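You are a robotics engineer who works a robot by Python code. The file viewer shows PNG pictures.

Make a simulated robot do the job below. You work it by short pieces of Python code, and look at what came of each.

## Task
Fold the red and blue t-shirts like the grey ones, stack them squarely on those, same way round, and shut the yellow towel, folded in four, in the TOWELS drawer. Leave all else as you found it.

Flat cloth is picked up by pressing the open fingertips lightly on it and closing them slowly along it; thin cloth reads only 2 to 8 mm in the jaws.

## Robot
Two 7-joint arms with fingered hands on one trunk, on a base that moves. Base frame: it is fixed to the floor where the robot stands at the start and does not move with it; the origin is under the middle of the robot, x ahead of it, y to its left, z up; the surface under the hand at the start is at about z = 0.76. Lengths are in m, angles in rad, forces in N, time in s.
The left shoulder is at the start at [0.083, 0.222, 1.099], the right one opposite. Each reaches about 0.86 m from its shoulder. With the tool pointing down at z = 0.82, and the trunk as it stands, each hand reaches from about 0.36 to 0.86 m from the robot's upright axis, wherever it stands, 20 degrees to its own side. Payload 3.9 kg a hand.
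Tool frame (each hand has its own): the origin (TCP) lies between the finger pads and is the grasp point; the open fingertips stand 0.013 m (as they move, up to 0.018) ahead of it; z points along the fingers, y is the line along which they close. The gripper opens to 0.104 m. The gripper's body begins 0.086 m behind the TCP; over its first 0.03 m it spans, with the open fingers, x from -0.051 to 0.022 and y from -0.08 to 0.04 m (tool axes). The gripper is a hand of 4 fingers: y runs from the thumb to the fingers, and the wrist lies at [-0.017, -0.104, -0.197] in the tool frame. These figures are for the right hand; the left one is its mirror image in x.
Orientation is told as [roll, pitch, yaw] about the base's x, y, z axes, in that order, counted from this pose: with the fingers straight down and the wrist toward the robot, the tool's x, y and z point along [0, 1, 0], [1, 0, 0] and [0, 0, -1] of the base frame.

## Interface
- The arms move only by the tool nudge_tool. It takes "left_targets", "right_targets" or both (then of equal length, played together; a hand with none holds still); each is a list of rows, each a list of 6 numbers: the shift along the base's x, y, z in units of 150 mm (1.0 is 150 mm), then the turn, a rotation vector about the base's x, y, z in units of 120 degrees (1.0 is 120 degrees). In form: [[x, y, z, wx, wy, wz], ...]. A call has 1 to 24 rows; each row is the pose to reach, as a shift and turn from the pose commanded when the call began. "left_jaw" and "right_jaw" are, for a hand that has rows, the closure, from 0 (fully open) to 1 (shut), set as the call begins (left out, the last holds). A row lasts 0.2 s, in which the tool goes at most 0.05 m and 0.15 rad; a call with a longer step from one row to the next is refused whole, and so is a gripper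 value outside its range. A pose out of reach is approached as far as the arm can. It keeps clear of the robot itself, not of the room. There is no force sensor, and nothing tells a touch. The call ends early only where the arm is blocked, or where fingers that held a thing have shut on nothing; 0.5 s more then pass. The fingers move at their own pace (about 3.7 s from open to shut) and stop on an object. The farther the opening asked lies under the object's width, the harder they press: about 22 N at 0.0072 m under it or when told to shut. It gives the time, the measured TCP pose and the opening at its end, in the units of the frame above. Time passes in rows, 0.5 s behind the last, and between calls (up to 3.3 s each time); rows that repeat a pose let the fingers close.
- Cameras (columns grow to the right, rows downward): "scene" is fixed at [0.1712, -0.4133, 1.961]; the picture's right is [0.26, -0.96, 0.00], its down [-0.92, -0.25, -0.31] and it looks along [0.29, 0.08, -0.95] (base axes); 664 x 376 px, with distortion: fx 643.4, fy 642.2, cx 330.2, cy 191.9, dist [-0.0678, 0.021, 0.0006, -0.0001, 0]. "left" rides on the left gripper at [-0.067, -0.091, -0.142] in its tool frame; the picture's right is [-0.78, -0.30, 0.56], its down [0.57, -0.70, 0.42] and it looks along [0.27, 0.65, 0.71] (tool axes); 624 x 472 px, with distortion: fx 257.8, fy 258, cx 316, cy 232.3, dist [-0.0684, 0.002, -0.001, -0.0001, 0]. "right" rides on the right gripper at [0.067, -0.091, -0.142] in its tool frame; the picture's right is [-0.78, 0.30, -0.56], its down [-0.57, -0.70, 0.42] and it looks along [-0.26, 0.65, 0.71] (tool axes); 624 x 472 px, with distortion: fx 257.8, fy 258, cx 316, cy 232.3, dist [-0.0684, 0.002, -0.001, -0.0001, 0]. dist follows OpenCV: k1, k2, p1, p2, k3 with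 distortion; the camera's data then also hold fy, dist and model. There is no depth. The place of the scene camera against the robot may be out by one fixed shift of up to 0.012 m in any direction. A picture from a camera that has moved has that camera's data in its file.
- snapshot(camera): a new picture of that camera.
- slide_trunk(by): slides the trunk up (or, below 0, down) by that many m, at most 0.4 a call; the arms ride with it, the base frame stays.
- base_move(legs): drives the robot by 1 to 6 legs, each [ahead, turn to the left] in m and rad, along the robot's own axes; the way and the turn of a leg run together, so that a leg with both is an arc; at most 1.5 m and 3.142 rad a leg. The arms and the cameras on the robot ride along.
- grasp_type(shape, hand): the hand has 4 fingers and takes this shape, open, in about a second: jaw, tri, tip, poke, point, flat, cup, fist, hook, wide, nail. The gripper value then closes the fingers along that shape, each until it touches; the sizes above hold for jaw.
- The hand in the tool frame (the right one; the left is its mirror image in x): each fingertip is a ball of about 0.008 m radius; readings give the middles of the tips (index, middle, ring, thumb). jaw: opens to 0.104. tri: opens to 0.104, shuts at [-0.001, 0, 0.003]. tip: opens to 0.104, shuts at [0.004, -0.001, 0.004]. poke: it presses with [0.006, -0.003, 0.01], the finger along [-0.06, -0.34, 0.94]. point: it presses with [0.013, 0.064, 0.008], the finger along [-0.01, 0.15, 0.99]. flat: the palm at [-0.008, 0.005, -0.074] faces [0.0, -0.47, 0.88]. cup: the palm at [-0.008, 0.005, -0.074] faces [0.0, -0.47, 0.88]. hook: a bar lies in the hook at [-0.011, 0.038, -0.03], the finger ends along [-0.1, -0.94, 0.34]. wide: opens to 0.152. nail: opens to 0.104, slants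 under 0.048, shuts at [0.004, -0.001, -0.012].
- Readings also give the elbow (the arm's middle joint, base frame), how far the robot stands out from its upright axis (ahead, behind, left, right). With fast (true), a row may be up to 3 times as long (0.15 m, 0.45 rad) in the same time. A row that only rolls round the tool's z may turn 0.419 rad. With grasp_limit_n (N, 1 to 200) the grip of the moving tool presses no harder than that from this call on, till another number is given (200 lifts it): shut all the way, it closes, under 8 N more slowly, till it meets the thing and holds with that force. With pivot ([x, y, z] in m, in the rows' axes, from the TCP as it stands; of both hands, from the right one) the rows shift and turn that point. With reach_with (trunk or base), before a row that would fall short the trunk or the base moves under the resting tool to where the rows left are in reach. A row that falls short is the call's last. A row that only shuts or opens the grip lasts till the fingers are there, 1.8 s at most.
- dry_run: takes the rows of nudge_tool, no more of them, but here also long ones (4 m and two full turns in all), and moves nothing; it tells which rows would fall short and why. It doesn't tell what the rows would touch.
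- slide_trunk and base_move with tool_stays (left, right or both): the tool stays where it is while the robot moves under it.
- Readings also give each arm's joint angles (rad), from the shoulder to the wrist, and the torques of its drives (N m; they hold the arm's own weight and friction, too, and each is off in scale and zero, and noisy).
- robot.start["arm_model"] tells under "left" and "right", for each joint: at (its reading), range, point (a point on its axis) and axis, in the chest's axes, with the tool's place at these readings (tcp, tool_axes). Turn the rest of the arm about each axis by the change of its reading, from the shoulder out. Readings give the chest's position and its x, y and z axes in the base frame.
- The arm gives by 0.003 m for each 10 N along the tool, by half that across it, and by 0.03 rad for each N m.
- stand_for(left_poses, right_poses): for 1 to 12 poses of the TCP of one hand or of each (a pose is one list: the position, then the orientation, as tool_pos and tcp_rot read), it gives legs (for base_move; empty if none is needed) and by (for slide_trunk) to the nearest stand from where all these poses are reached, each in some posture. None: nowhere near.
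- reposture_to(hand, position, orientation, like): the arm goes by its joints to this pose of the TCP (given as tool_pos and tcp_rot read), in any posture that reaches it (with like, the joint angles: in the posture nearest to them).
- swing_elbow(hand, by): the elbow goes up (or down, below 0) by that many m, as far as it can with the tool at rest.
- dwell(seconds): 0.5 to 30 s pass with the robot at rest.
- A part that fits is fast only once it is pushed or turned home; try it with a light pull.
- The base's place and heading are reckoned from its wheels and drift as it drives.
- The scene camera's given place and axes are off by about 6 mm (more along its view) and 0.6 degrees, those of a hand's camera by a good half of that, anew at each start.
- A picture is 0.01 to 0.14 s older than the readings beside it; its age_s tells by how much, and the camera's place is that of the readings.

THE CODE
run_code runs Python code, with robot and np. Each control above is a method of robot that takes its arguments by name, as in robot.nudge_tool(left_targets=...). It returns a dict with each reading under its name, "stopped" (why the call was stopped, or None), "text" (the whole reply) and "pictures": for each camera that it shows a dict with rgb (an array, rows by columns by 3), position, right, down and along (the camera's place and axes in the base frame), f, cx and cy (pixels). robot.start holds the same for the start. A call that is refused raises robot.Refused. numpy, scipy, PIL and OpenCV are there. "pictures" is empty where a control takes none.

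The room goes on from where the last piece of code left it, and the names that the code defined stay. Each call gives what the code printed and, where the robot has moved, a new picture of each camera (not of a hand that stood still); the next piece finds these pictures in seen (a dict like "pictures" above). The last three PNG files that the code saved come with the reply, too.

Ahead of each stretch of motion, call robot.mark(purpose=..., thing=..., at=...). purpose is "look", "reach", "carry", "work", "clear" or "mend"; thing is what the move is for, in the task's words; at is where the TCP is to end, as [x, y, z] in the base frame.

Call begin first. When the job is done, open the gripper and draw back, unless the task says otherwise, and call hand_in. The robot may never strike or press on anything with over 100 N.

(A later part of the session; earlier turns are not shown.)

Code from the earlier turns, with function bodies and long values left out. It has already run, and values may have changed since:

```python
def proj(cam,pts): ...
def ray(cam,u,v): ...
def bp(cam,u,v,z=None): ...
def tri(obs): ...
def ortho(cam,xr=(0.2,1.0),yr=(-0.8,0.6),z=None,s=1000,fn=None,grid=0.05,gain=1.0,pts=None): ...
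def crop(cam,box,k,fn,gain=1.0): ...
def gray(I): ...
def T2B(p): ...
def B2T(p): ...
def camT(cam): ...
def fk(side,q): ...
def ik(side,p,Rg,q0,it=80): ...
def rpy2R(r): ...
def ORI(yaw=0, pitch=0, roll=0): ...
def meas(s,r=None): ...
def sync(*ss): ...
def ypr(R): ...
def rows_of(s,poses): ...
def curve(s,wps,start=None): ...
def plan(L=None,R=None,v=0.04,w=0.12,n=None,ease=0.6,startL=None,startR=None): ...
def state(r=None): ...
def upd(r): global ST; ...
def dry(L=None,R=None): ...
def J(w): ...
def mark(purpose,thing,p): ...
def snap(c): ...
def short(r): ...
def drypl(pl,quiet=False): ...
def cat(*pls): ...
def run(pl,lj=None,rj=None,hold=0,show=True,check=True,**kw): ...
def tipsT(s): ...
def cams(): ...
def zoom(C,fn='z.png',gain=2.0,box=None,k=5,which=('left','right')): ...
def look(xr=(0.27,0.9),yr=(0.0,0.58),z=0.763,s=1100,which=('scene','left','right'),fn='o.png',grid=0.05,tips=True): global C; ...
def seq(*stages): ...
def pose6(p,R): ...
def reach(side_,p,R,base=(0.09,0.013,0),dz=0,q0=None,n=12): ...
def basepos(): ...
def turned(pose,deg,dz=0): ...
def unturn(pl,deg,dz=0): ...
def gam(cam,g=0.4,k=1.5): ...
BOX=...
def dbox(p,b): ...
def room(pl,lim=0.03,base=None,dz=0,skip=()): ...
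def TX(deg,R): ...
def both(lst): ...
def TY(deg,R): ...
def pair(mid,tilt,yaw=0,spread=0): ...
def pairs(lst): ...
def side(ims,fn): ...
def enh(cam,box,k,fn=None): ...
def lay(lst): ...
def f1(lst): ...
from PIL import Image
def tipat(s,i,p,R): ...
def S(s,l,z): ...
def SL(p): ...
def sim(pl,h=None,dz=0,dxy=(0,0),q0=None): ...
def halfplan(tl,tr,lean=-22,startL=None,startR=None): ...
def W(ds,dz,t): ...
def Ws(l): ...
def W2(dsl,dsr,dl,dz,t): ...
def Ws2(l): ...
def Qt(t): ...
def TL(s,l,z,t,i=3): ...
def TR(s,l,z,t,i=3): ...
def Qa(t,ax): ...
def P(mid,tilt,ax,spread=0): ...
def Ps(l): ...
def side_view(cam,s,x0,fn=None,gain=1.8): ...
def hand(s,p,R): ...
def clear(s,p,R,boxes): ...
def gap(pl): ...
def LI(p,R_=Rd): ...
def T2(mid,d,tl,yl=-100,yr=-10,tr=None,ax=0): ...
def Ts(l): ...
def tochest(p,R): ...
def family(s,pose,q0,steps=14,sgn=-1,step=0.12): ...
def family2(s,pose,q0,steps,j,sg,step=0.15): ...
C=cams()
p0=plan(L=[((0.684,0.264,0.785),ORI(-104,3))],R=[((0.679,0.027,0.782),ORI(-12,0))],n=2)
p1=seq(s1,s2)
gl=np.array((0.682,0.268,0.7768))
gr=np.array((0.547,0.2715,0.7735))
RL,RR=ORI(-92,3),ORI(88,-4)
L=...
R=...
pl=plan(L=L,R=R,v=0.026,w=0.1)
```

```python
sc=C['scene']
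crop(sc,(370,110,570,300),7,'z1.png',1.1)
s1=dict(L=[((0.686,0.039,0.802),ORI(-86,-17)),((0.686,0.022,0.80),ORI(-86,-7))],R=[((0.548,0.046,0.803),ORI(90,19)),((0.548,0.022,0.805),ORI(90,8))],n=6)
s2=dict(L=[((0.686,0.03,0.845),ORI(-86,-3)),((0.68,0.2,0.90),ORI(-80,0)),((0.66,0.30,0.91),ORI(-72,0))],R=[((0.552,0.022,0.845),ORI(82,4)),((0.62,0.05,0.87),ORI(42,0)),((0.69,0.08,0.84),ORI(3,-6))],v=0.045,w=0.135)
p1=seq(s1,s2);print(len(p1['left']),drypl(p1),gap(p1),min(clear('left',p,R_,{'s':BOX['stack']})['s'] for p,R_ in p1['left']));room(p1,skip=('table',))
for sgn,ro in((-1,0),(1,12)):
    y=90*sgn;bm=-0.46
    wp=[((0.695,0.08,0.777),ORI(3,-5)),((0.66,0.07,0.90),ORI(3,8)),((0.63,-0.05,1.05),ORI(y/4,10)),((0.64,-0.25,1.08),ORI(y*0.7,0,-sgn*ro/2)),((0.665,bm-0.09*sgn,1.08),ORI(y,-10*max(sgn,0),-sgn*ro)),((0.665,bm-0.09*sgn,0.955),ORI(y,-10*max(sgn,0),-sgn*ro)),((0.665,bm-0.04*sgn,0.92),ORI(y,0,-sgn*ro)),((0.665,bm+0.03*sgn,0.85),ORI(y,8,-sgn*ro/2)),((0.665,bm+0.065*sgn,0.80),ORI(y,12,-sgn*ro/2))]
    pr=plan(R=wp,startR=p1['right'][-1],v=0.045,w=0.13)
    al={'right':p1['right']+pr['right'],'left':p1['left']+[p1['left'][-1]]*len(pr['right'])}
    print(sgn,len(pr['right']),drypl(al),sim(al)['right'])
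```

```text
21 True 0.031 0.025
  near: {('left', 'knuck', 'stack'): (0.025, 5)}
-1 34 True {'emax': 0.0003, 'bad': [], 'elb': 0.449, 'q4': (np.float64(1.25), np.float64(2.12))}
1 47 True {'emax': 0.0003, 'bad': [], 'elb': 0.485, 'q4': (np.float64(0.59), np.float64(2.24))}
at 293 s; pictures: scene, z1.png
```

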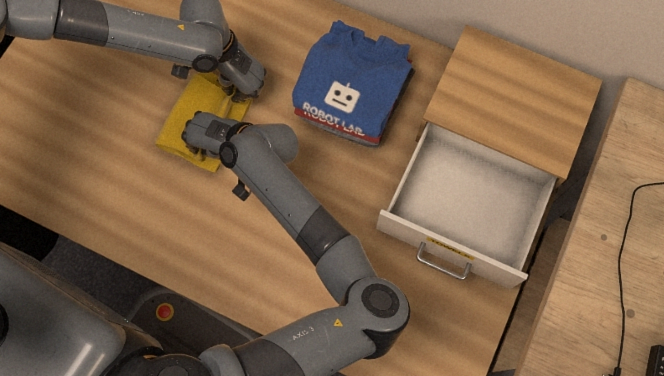

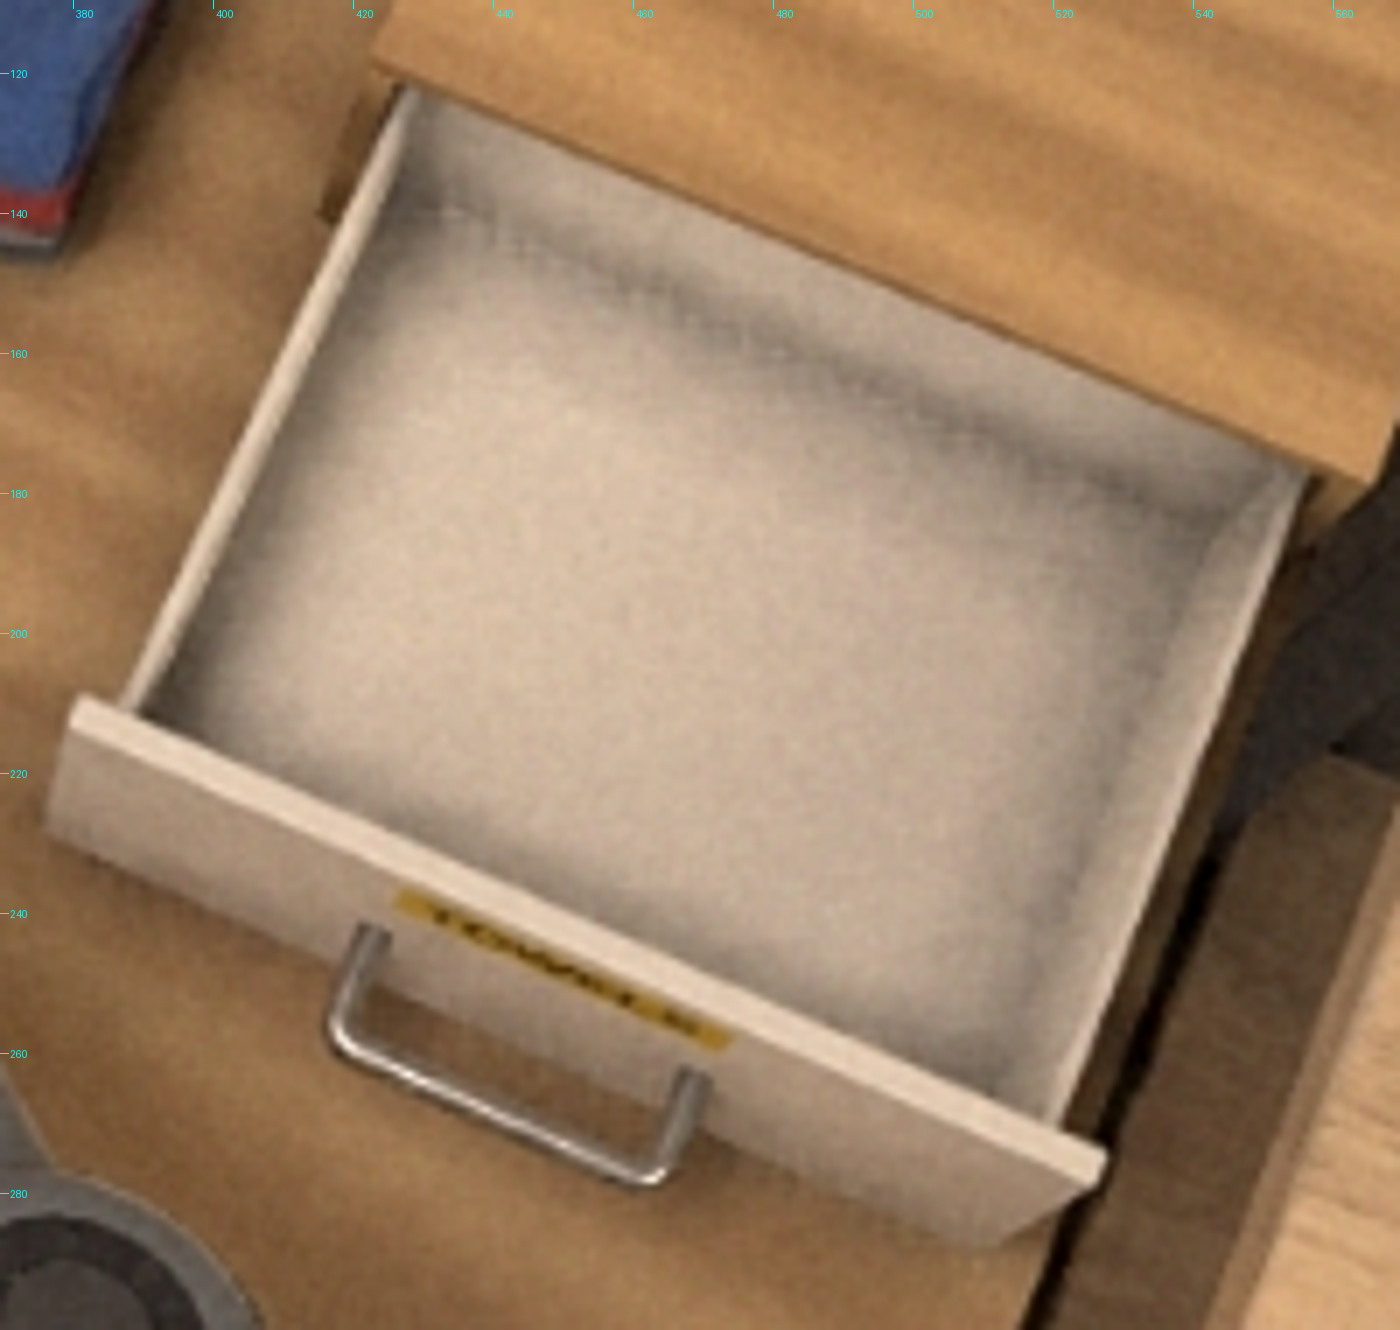

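```python
import inspect
state()
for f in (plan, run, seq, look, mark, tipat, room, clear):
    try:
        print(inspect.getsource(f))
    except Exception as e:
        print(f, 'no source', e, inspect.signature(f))
print(type(p1), p1.keys() if hasattr(p1,'keys') else len(p1))
```

```text
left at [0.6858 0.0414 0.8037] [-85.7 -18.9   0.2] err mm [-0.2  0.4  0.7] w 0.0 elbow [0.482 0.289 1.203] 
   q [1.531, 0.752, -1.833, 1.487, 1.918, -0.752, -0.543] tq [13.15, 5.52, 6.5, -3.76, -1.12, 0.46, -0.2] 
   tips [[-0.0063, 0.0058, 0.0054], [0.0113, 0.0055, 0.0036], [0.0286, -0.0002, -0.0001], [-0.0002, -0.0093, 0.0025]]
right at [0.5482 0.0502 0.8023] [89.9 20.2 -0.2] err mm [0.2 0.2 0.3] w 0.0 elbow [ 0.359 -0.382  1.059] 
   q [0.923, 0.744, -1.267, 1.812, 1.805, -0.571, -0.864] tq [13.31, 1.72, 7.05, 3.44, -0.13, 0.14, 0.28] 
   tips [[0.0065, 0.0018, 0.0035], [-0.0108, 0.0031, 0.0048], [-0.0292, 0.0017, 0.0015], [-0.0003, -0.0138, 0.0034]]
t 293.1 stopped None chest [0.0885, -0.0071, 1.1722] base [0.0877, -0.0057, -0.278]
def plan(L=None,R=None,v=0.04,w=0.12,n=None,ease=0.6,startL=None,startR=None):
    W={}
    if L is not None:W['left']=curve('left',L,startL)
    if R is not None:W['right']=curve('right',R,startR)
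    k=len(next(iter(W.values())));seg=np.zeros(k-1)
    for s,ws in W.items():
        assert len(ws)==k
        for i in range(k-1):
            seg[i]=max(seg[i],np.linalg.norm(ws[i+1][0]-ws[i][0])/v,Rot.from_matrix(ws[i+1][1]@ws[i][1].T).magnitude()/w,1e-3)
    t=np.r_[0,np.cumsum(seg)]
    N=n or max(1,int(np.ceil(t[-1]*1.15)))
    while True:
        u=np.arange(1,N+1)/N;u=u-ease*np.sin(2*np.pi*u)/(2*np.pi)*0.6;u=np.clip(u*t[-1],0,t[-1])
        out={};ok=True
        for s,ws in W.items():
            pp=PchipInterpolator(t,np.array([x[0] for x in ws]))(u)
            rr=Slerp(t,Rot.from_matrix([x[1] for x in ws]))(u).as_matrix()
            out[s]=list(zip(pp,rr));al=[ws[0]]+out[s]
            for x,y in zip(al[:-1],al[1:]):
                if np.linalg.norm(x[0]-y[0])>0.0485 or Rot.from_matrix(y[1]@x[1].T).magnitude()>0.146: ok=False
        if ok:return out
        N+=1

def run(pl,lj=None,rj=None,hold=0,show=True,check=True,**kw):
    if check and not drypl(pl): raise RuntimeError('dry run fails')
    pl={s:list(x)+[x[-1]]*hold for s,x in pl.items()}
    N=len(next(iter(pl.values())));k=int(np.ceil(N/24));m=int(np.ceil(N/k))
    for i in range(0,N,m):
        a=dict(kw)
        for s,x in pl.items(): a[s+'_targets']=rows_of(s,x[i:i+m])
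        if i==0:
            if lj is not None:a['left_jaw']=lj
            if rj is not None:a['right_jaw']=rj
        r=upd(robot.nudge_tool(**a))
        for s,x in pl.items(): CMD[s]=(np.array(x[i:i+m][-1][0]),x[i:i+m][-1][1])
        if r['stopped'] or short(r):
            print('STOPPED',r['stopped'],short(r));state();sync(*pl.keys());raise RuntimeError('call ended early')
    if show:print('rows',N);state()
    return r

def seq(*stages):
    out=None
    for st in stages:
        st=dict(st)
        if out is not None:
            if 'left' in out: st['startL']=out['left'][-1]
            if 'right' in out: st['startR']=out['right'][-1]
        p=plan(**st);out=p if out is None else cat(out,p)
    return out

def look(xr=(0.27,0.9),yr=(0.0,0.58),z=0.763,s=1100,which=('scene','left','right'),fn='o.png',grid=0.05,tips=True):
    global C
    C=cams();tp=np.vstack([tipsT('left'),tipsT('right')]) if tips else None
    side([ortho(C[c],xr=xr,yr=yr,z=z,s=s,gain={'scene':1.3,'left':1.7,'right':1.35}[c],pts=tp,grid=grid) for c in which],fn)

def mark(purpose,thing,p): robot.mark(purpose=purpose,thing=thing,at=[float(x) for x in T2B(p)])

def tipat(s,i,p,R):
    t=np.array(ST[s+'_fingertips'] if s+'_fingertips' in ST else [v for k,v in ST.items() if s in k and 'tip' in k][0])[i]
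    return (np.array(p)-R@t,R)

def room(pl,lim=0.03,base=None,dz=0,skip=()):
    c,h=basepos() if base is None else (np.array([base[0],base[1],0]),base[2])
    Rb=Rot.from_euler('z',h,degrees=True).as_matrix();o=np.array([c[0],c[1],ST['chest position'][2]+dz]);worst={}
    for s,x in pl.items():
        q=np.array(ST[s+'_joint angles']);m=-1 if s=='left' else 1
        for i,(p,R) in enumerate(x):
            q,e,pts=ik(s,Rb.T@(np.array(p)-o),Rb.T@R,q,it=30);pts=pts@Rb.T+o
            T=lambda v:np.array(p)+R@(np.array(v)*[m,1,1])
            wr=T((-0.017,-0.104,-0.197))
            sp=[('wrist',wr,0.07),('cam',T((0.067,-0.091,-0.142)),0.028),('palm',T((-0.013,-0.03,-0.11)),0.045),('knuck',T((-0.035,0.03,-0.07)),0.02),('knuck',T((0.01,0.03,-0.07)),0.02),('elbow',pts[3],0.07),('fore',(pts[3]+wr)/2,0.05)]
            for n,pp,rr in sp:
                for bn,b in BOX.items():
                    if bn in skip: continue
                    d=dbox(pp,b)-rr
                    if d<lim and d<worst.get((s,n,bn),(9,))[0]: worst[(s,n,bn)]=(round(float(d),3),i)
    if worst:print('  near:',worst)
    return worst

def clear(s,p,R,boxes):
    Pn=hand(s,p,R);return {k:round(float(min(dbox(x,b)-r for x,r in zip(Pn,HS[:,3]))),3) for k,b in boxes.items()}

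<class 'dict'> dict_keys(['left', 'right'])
at 293 s; pictures: none, as the robot has not moved
```

```python
def ypr(R):
    return None
for i in range(len(p1['left'])):
    print(i, np.round(p1['left'][i][0],3), np.round(p1['right'][i][0],3), np.round(p1['right'][i][1][:,1],2), np.round(p1['right'][i][1][:,2],2))
look(xr=(0.45,0.8),yr=(-0.1,0.25),z=0.772,s=1600)
```

```text
0 [0.686 0.04  0.802] [0.548 0.047 0.803] [0.   0.94 0.33] [ 0.    0.33 -0.94]
1 [0.686 0.037 0.802] [0.548 0.042 0.803] [0.   0.95 0.3 ] [ 0.    0.3  -0.95]
2 [0.686 0.033 0.801] [0.548 0.037 0.804] [0.   0.97 0.25] [ 0.    0.25 -0.97]
3 [0.686 0.029 0.8  ] [0.548 0.03  0.805] [0.   0.98 0.2 ] [ 0.    0.2  -0.98]
4 [0.686 0.025 0.8  ] [0.548 0.026 0.805] [0.   0.99 0.17] [ 0.    0.17 -0.99]
5 [0.686 0.022 0.8  ] [0.548 0.022 0.805] [0.   0.99 0.14] [ 0.    0.14 -0.99]
6 [0.686 0.024 0.823] [0.549 0.022 0.826] [0.06 0.99 0.11] [ 0.01  0.11 -0.99]
7 [0.686 0.029 0.842] [0.551 0.022 0.843] [0.12 0.99 0.08] [ 0.01  0.08 -1.  ]
8 [0.686 0.038 0.854] [0.555 0.023 0.85 ] [0.21 0.98 0.06] [ 0.01  0.06 -1.  ]
9 [0.686 0.056 0.866] [0.562 0.025 0.856] [0.3  0.95 0.05] [ 0.01  0.05 -1.  ]
10 [0.685 0.086 0.877] [0.573 0.029 0.861] [0.41 0.91 0.04] [ 0.01  0.04 -1.  ]
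11 [0.684 0.124 0.887] [0.587 0.035 0.866] [0.52 0.85 0.03] [ 0.01  0.03 -1.  ]
12 [0.682 0.164 0.895] [0.603 0.043 0.869] [0.63 0.77 0.02] [ 0.01  0.01 -1.  ]
13 [0.68  0.197 0.9  ] [0.619 0.049 0.87 ] [0.73 0.68 0.  ] [ 0.  0. -1.]
14 [0.678 0.222 0.903] [0.632 0.055 0.869] [ 0.82  0.57 -0.02] [-0.02 -0.01 -1.  ]
15 [0.675 0.243 0.905] [0.645 0.061 0.866] [ 0.88  0.47 -0.04] [-0.04 -0.01 -1.  ]
16 [0.672 0.26  0.907] [0.657 0.066 0.861] [ 0.93  0.36 -0.06] [-0.05 -0.01 -1.  ]
17 [0.668 0.274 0.909] [0.667 0.07  0.856] [ 0.96  0.27 -0.07] [-0.07 -0.01 -1.  ]
18 [0.665 0.285 0.909] [0.675 0.074 0.851] [ 0.98  0.19 -0.08] [-0.08 -0.01 -1.  ]
19 [0.663 0.293 0.91 ] [0.683 0.077 0.845] [ 0.99  0.12 -0.09] [-0.09 -0.01 -1.  ]
20 [0.66 0.3  0.91] [0.69 0.08 0.84] [ 0.99  0.05 -0.1 ] [-0.1  -0.01 -0.99]
at 293 s; pictures: o.png
```

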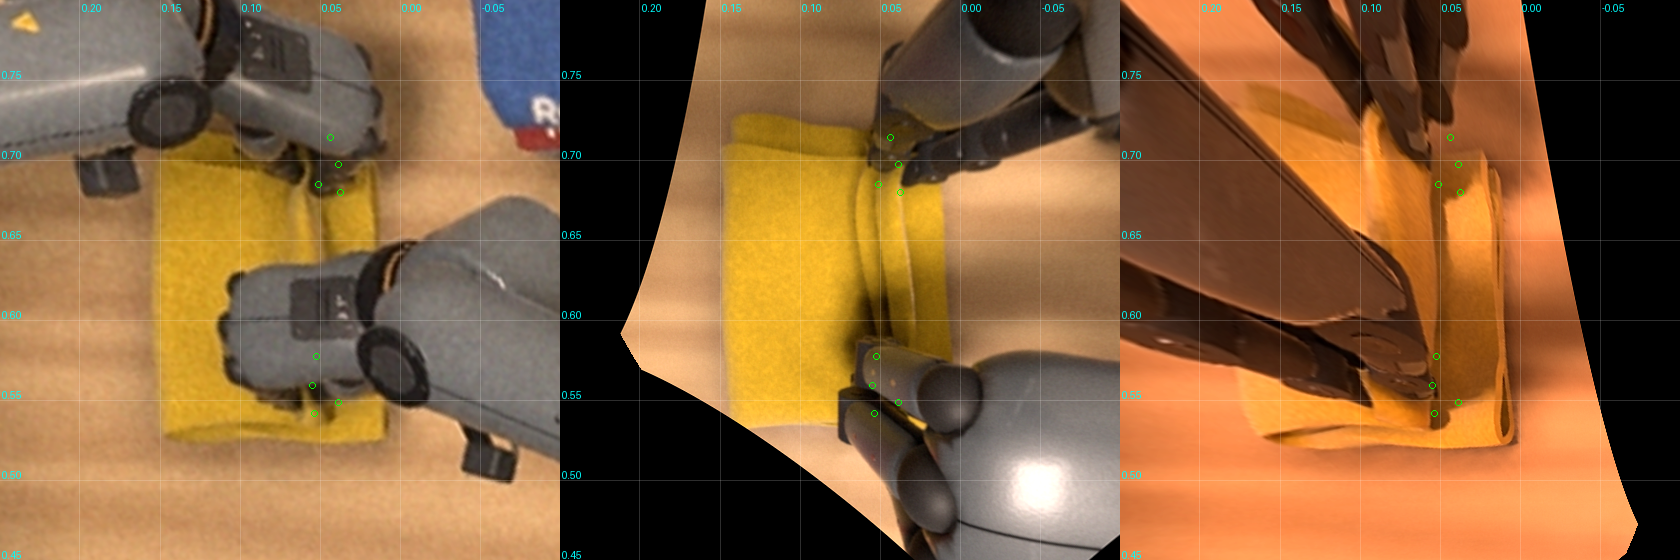

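```python
zoom(C)
```

```text
at 293 s; pictures: z.png
```

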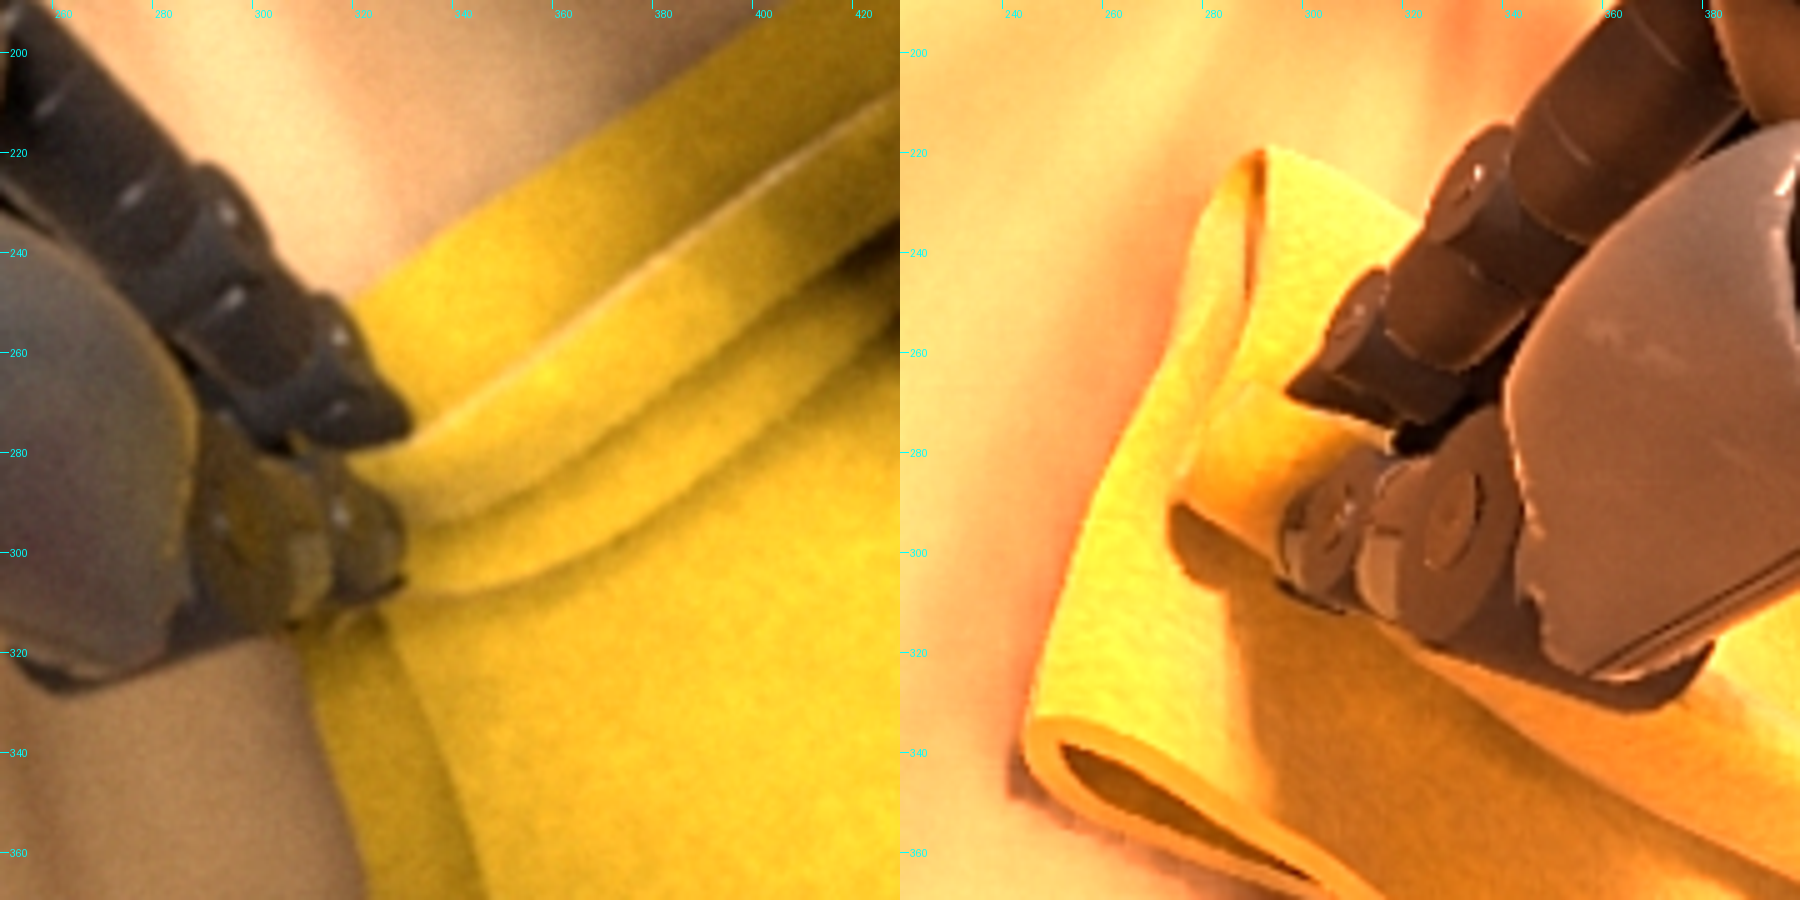

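```python
mark('clear','yellow towel',(0.69,0.08,0.84))
room(p1)
run(p1,lj=J(0.028),rj=J(0.05))
look(xr=(0.45,0.8),yr=(-0.1,0.25),z=0.772,s=1600)
```

```text
near: {('left', 'knuck', 'stack'): (0.025, 5)}
rows 21
left at [0.6606 0.301  0.9099] None err mm [ 0.6  1.  -0.1] w 0.0288 elbow [0.326 0.474 1.241] 
   q [1.278, 1.609, -1.504, 1.731, 2.351, -0.862, -1.108] tq [9.5, 6.3, 7.25, -2.33, -0.07, 0.19, 0.08] 
   tips [[-0.0079, 0.022, 0.0041], [0.0114, 0.0225, 0.0036], [0.0313, 0.0216, 0.0002], [0.0001, -0.0226, 0.0029]]
right at [0.6903 0.0806 0.8406] None err mm [0.3 0.6 0.6] w 0.0495 elbow [ 0.422 -0.237  1.074] 
   q [1.175, 0.257, -1.335, 1.384, 0.67, -1.262, 1.312] tq [15.37, 1.72, 7.39, 1.95, -1.47, 0.22, 0.11] 
   tips [[0.0093, 0.0334, 0.0046], [-0.0109, 0.0317, 0.0039], [-0.0322, 0.0327, 0.0], [0.0001, -0.0339, 0.0032]]
t 297.9 stopped None chest [0.0888, -0.007, 1.1736] base [0.0877, -0.0057, -0.278]
at 298 s; pictures: scene, right, left, o.png
```

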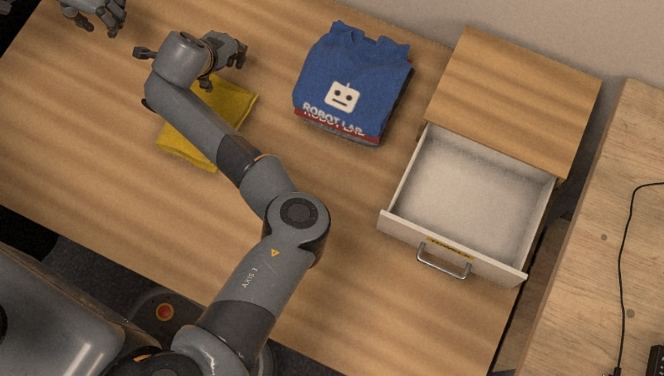

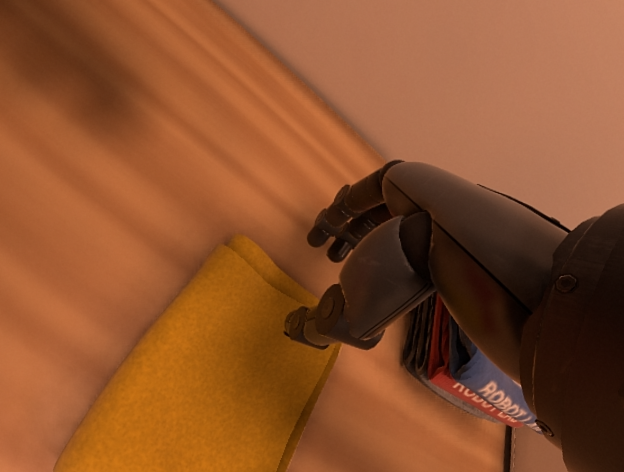

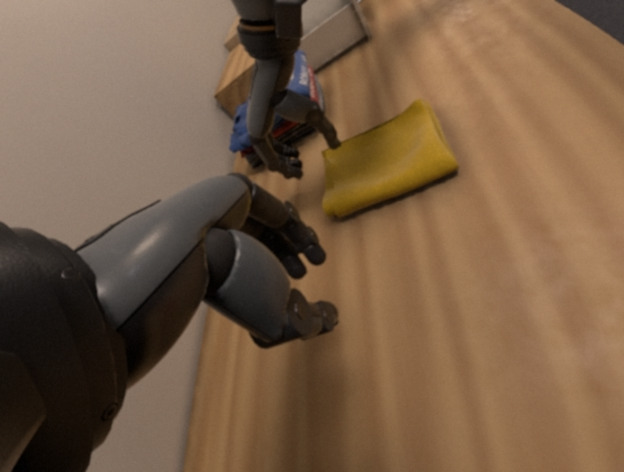

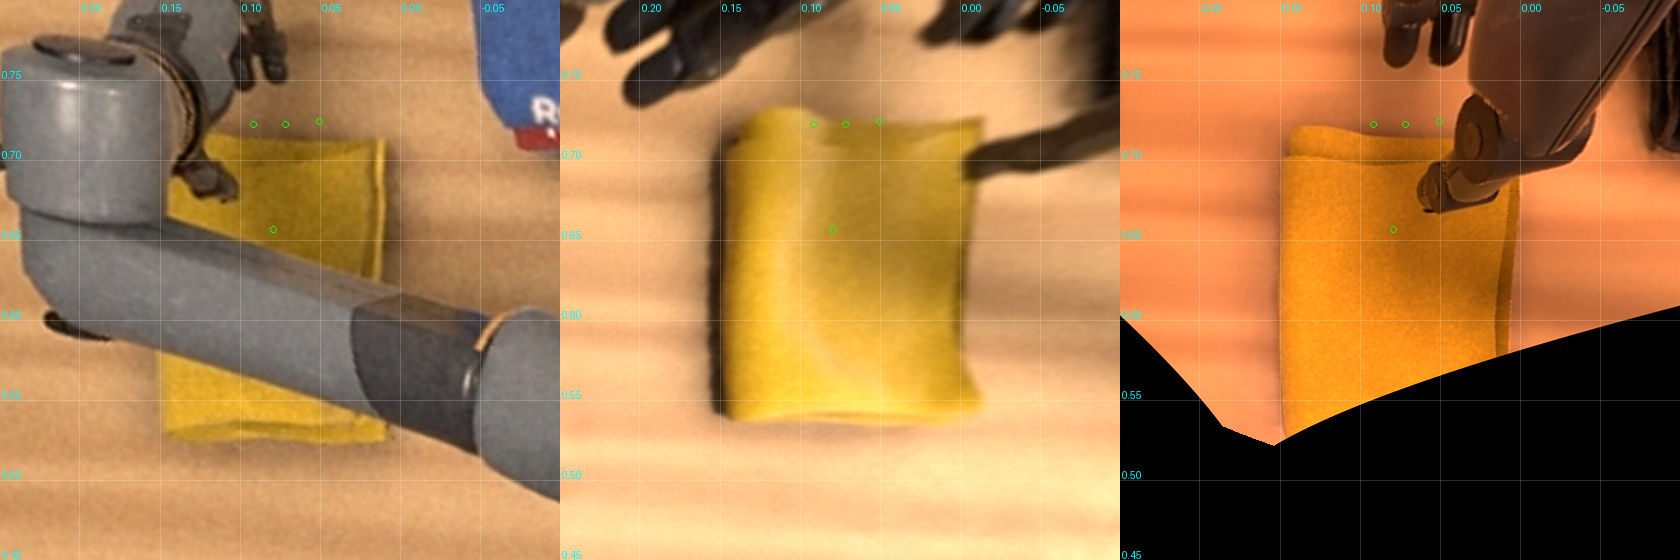

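```python
crop(C['right'],(190,200,370,380),5,'a.png',1.7)
crop(C['left'],(300,85,470,235),6,'b.png',1.6)
crop(C['scene'],(370,100,580,300),5,'c.png',1.2)
```

```text
at 298 s; pictures: a.png, b.png, c.png
```

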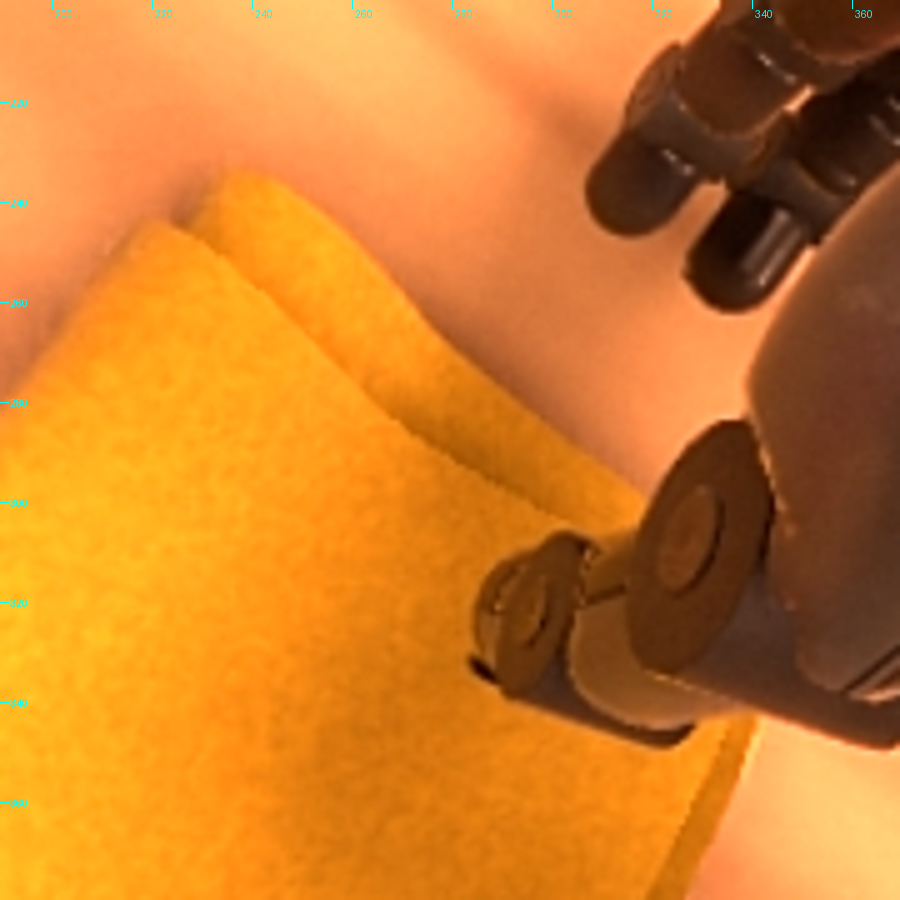

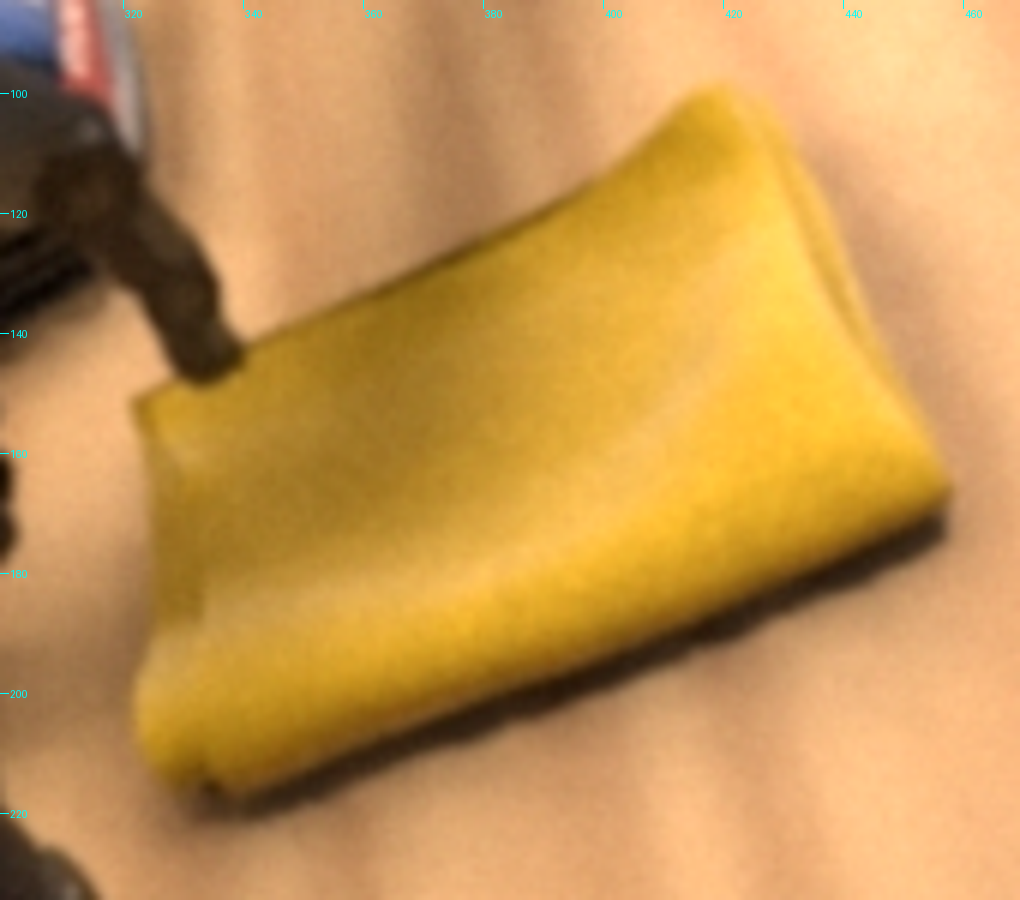

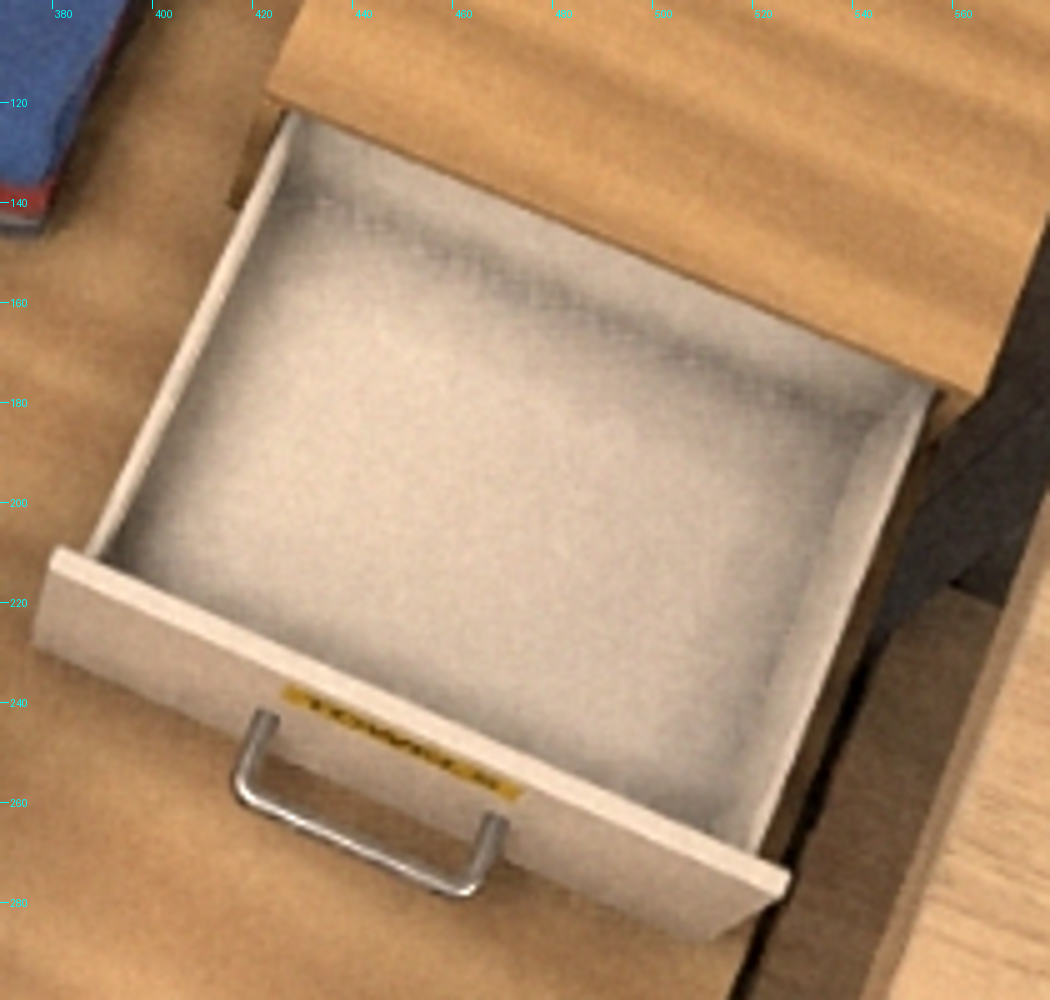

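```python
S=C['scene']
def onplane(cam,u,v,ax,val):
    d=ray(cam,u,v);t=(val-cam['position'][ax])/d[ax];return cam['position']+t*d
for zt in (0.85,0.86,0.87):
    print(zt,'L wall top',np.round(bp(S,428,123,zt),3),np.round(bp(S,389,210,zt),3),'R wall top',np.round(bp(S,554.5,178,zt),3),np.round(bp(S,519,269,zt),3))
for b in(-0.58,-0.585,-0.59):
    print(b,'floor',np.round(onplane(S,541,188,1,b),3),np.round(onplane(S,528,224,1,b),3),np.round(onplane(S,521,243,1,b),3))
for z in(0.77,0.78,0.79): print(z,'back floor line',np.round(bp(S,430,138,z),3),np.round(bp(S,543,184,z),3))
print('front bottom', np.round(onplane(S,376.5,228,0,0.56),3),np.round(onplane(S,511,288,0,0.56),3),'top',np.round(onplane(S,379.5,212,0,0.56),3),np.round(onplane(S,526,278,0,0.56),3))
print(tri([(C['right'],238,234,),(C['left'],325,206)]))
print(tri([(C['right'],220,244,),(C['left'],336,210)]))
for z in(0.77,0.78,0.79):
    print(z,np.round(bp(C['right'],290,276,z),3),np.round(bp(C['right'],315,296,z),3),'top layer',np.round(bp(C['right'],270,285,z),3),np.round(bp(C['right'],298,302,z),3))
I=enh(S,(370,100,580,300),5) if False else None
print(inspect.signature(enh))
```

```text
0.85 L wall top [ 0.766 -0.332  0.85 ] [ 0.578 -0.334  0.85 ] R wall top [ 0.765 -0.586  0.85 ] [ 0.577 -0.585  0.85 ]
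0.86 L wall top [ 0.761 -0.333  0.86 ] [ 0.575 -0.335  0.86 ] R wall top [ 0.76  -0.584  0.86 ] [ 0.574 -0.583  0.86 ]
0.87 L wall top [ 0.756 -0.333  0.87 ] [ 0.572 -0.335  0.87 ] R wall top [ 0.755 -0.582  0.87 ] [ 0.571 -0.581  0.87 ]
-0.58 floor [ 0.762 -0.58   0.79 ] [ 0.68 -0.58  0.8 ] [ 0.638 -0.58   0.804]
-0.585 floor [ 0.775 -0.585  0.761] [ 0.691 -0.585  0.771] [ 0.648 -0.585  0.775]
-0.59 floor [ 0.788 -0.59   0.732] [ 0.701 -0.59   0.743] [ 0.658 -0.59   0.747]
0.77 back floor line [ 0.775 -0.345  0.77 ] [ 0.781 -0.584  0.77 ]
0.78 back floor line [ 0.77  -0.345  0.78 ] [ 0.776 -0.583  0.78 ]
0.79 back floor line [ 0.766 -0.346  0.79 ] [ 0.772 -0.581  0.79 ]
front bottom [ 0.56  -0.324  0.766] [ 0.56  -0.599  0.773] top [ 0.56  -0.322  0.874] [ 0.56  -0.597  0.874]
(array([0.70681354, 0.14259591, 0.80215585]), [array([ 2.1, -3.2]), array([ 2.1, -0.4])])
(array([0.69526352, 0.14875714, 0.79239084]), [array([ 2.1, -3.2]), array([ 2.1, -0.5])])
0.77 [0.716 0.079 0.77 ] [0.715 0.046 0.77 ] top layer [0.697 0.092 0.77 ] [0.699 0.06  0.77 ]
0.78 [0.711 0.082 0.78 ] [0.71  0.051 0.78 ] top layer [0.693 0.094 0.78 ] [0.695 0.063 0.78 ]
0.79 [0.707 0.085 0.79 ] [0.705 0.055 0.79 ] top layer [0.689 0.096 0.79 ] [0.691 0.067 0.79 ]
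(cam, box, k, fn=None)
at 298 s; pictures: none, as the robot has not moved
```

```python
g=(0.692,0.083,0.778);Rg=ORI(2,-7)
pl=plan(R=[((0.693,0.083,0.80),Rg),(g,Rg)],v=0.02)
mark('reach','yellow towel',g)
room(pl)
run(pl,show=False)
run({'right':[(np.array(g),Rg)]*9},rj=1.0)
C=cams()
side([crop(C['right'],(190,170,400,380),4,None,1.7),crop(C['left'],(270,70,480,280),4,None,1.6)],'a.png')
```

```text
rows 9
left at [0.6598 0.3009 0.91  ] None err mm [-0.2  0.9  0. ] w 0.0288 elbow [0.326 0.474 1.241] 
   q [1.278, 1.607, -1.504, 1.731, 2.351, -0.862, -1.108] tq [9.32, 6.75, 7.19, -2.24, 0.0, 0.24, 0.02] 
   tips [[-0.0079, 0.022, 0.0041], [0.0114, 0.0225, 0.0036], [0.0313, 0.0216, 0.0002], [0.0001, -0.0226, 0.0029]]
right at [0.6915 0.0849 0.7807] None err mm [-0.5  1.9  2.7] w 0.0 elbow [ 0.413 -0.217  1.054] 
   q [1.127, 0.173, -1.408, 1.218, 0.646, -1.145, 1.328] tq [13.5, 0.96, 5.33, 1.54, -0.9, 0.01, 0.09] 
   tips [[0.0068, 0.0, 0.0024], [-0.0106, 0.001, 0.0038], [-0.0289, 0.0001, 0.0009], [-0.0016, -0.0201, 0.0031]]
t 303.1 stopped None chest [0.0881, -0.0066, 1.174] base [0.0877, -0.0057, -0.278]
at 303 s; pictures: scene, right, a.png
```

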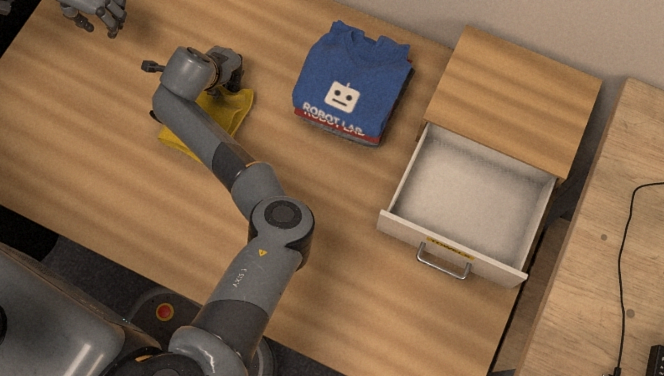

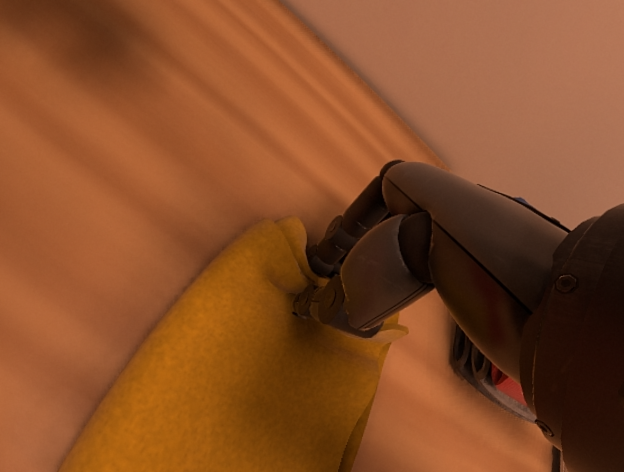

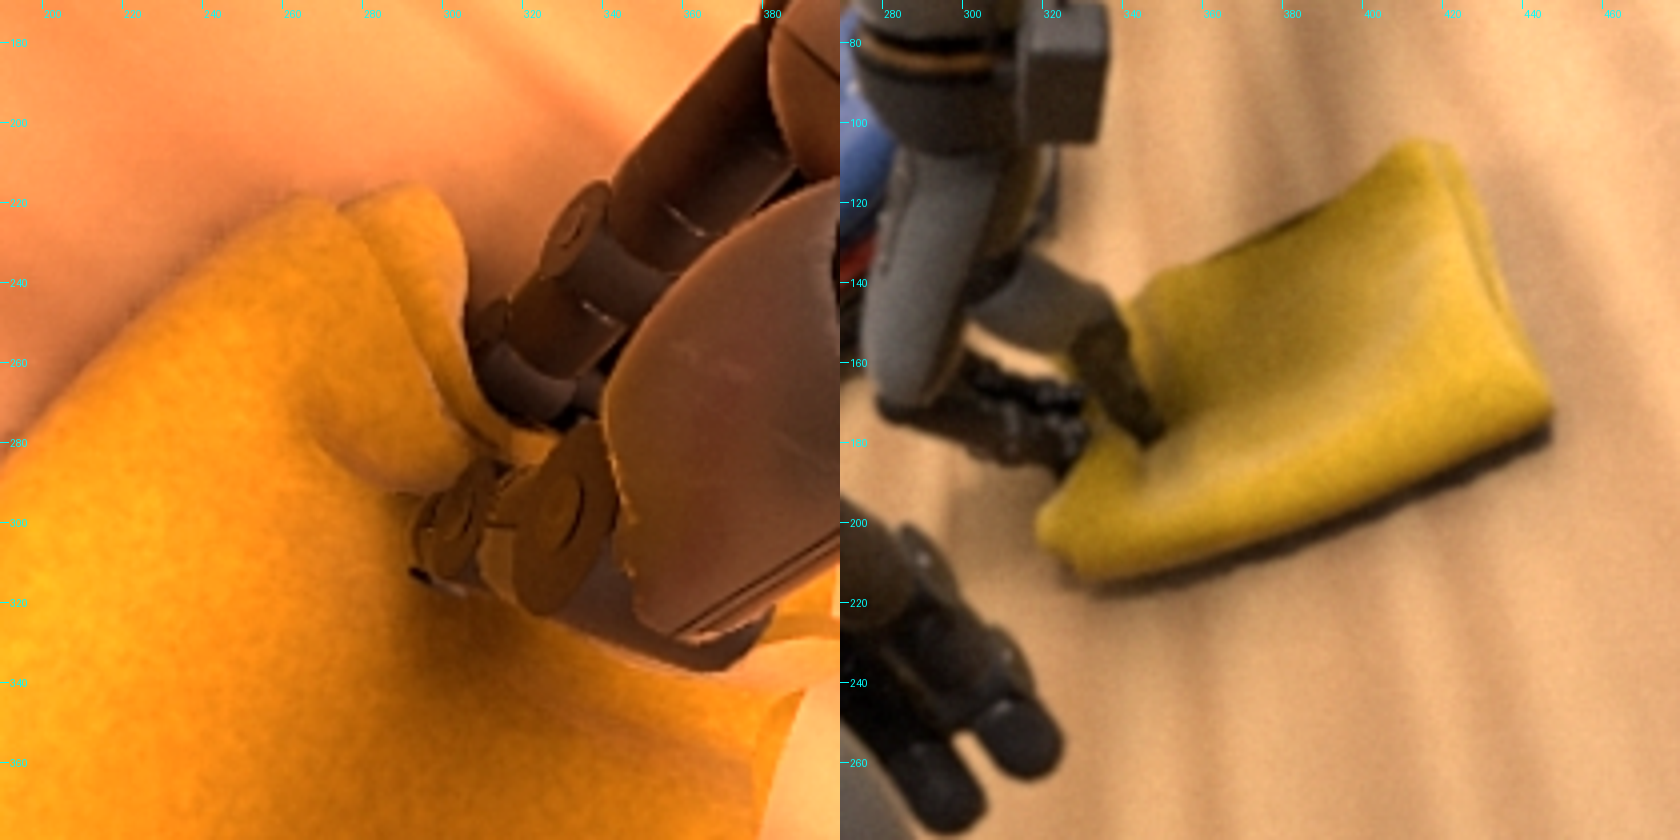

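```python
pl=plan(R=[((0.688,0.084,0.805),ORI(2,-6)),((0.672,0.082,0.865),ORI(0,-3))],v=0.022)
mark('carry','yellow towel',(0.665,-0.525,0.80))
room(pl)
run(pl)
C=cams()
side([crop(C['right'],(170,170,420,420),4,None,1.7),crop(C['left'],(240,40,490,290),4,None,1.6)],'a.png')
```

```text
rows 5
left at [0.6607 0.3008 0.9097] None err mm [ 0.7  0.8 -0.3] w 0.0288 elbow [0.326 0.474 1.241] 
   q [1.279, 1.609, -1.504, 1.731, 2.351, -0.864, -1.107] tq [9.31, 7.0, 7.14, -1.95, 0.01, 0.27, 0.02] 
   tips [[-0.0079, 0.022, 0.0041], [0.0114, 0.0225, 0.0036], [0.0313, 0.0216, 0.0002], [0.0001, -0.0226, 0.0029]]
right at [0.6723 0.0832 0.8659] None err mm [0.3 1.2 0.9] w 0.0 elbow [ 0.423 -0.249  1.077] 
   q [1.178, 0.3, -1.337, 1.529, 0.604, -1.36, 1.438] tq [15.42, 1.88, 8.35, 2.3, -1.53, 0.13, 0.17] 
   tips [[0.0071, 0.0005, 0.0029], [-0.0106, 0.001, 0.0038], [-0.0289, 0.0001, 0.0009], [-0.0013, -0.0193, 0.0027]]
t 304.6 stopped None chest [0.089, -0.0066, 1.1726] base [0.0877, -0.0057, -0.278]
at 305 s; pictures: scene, right, a.png
```

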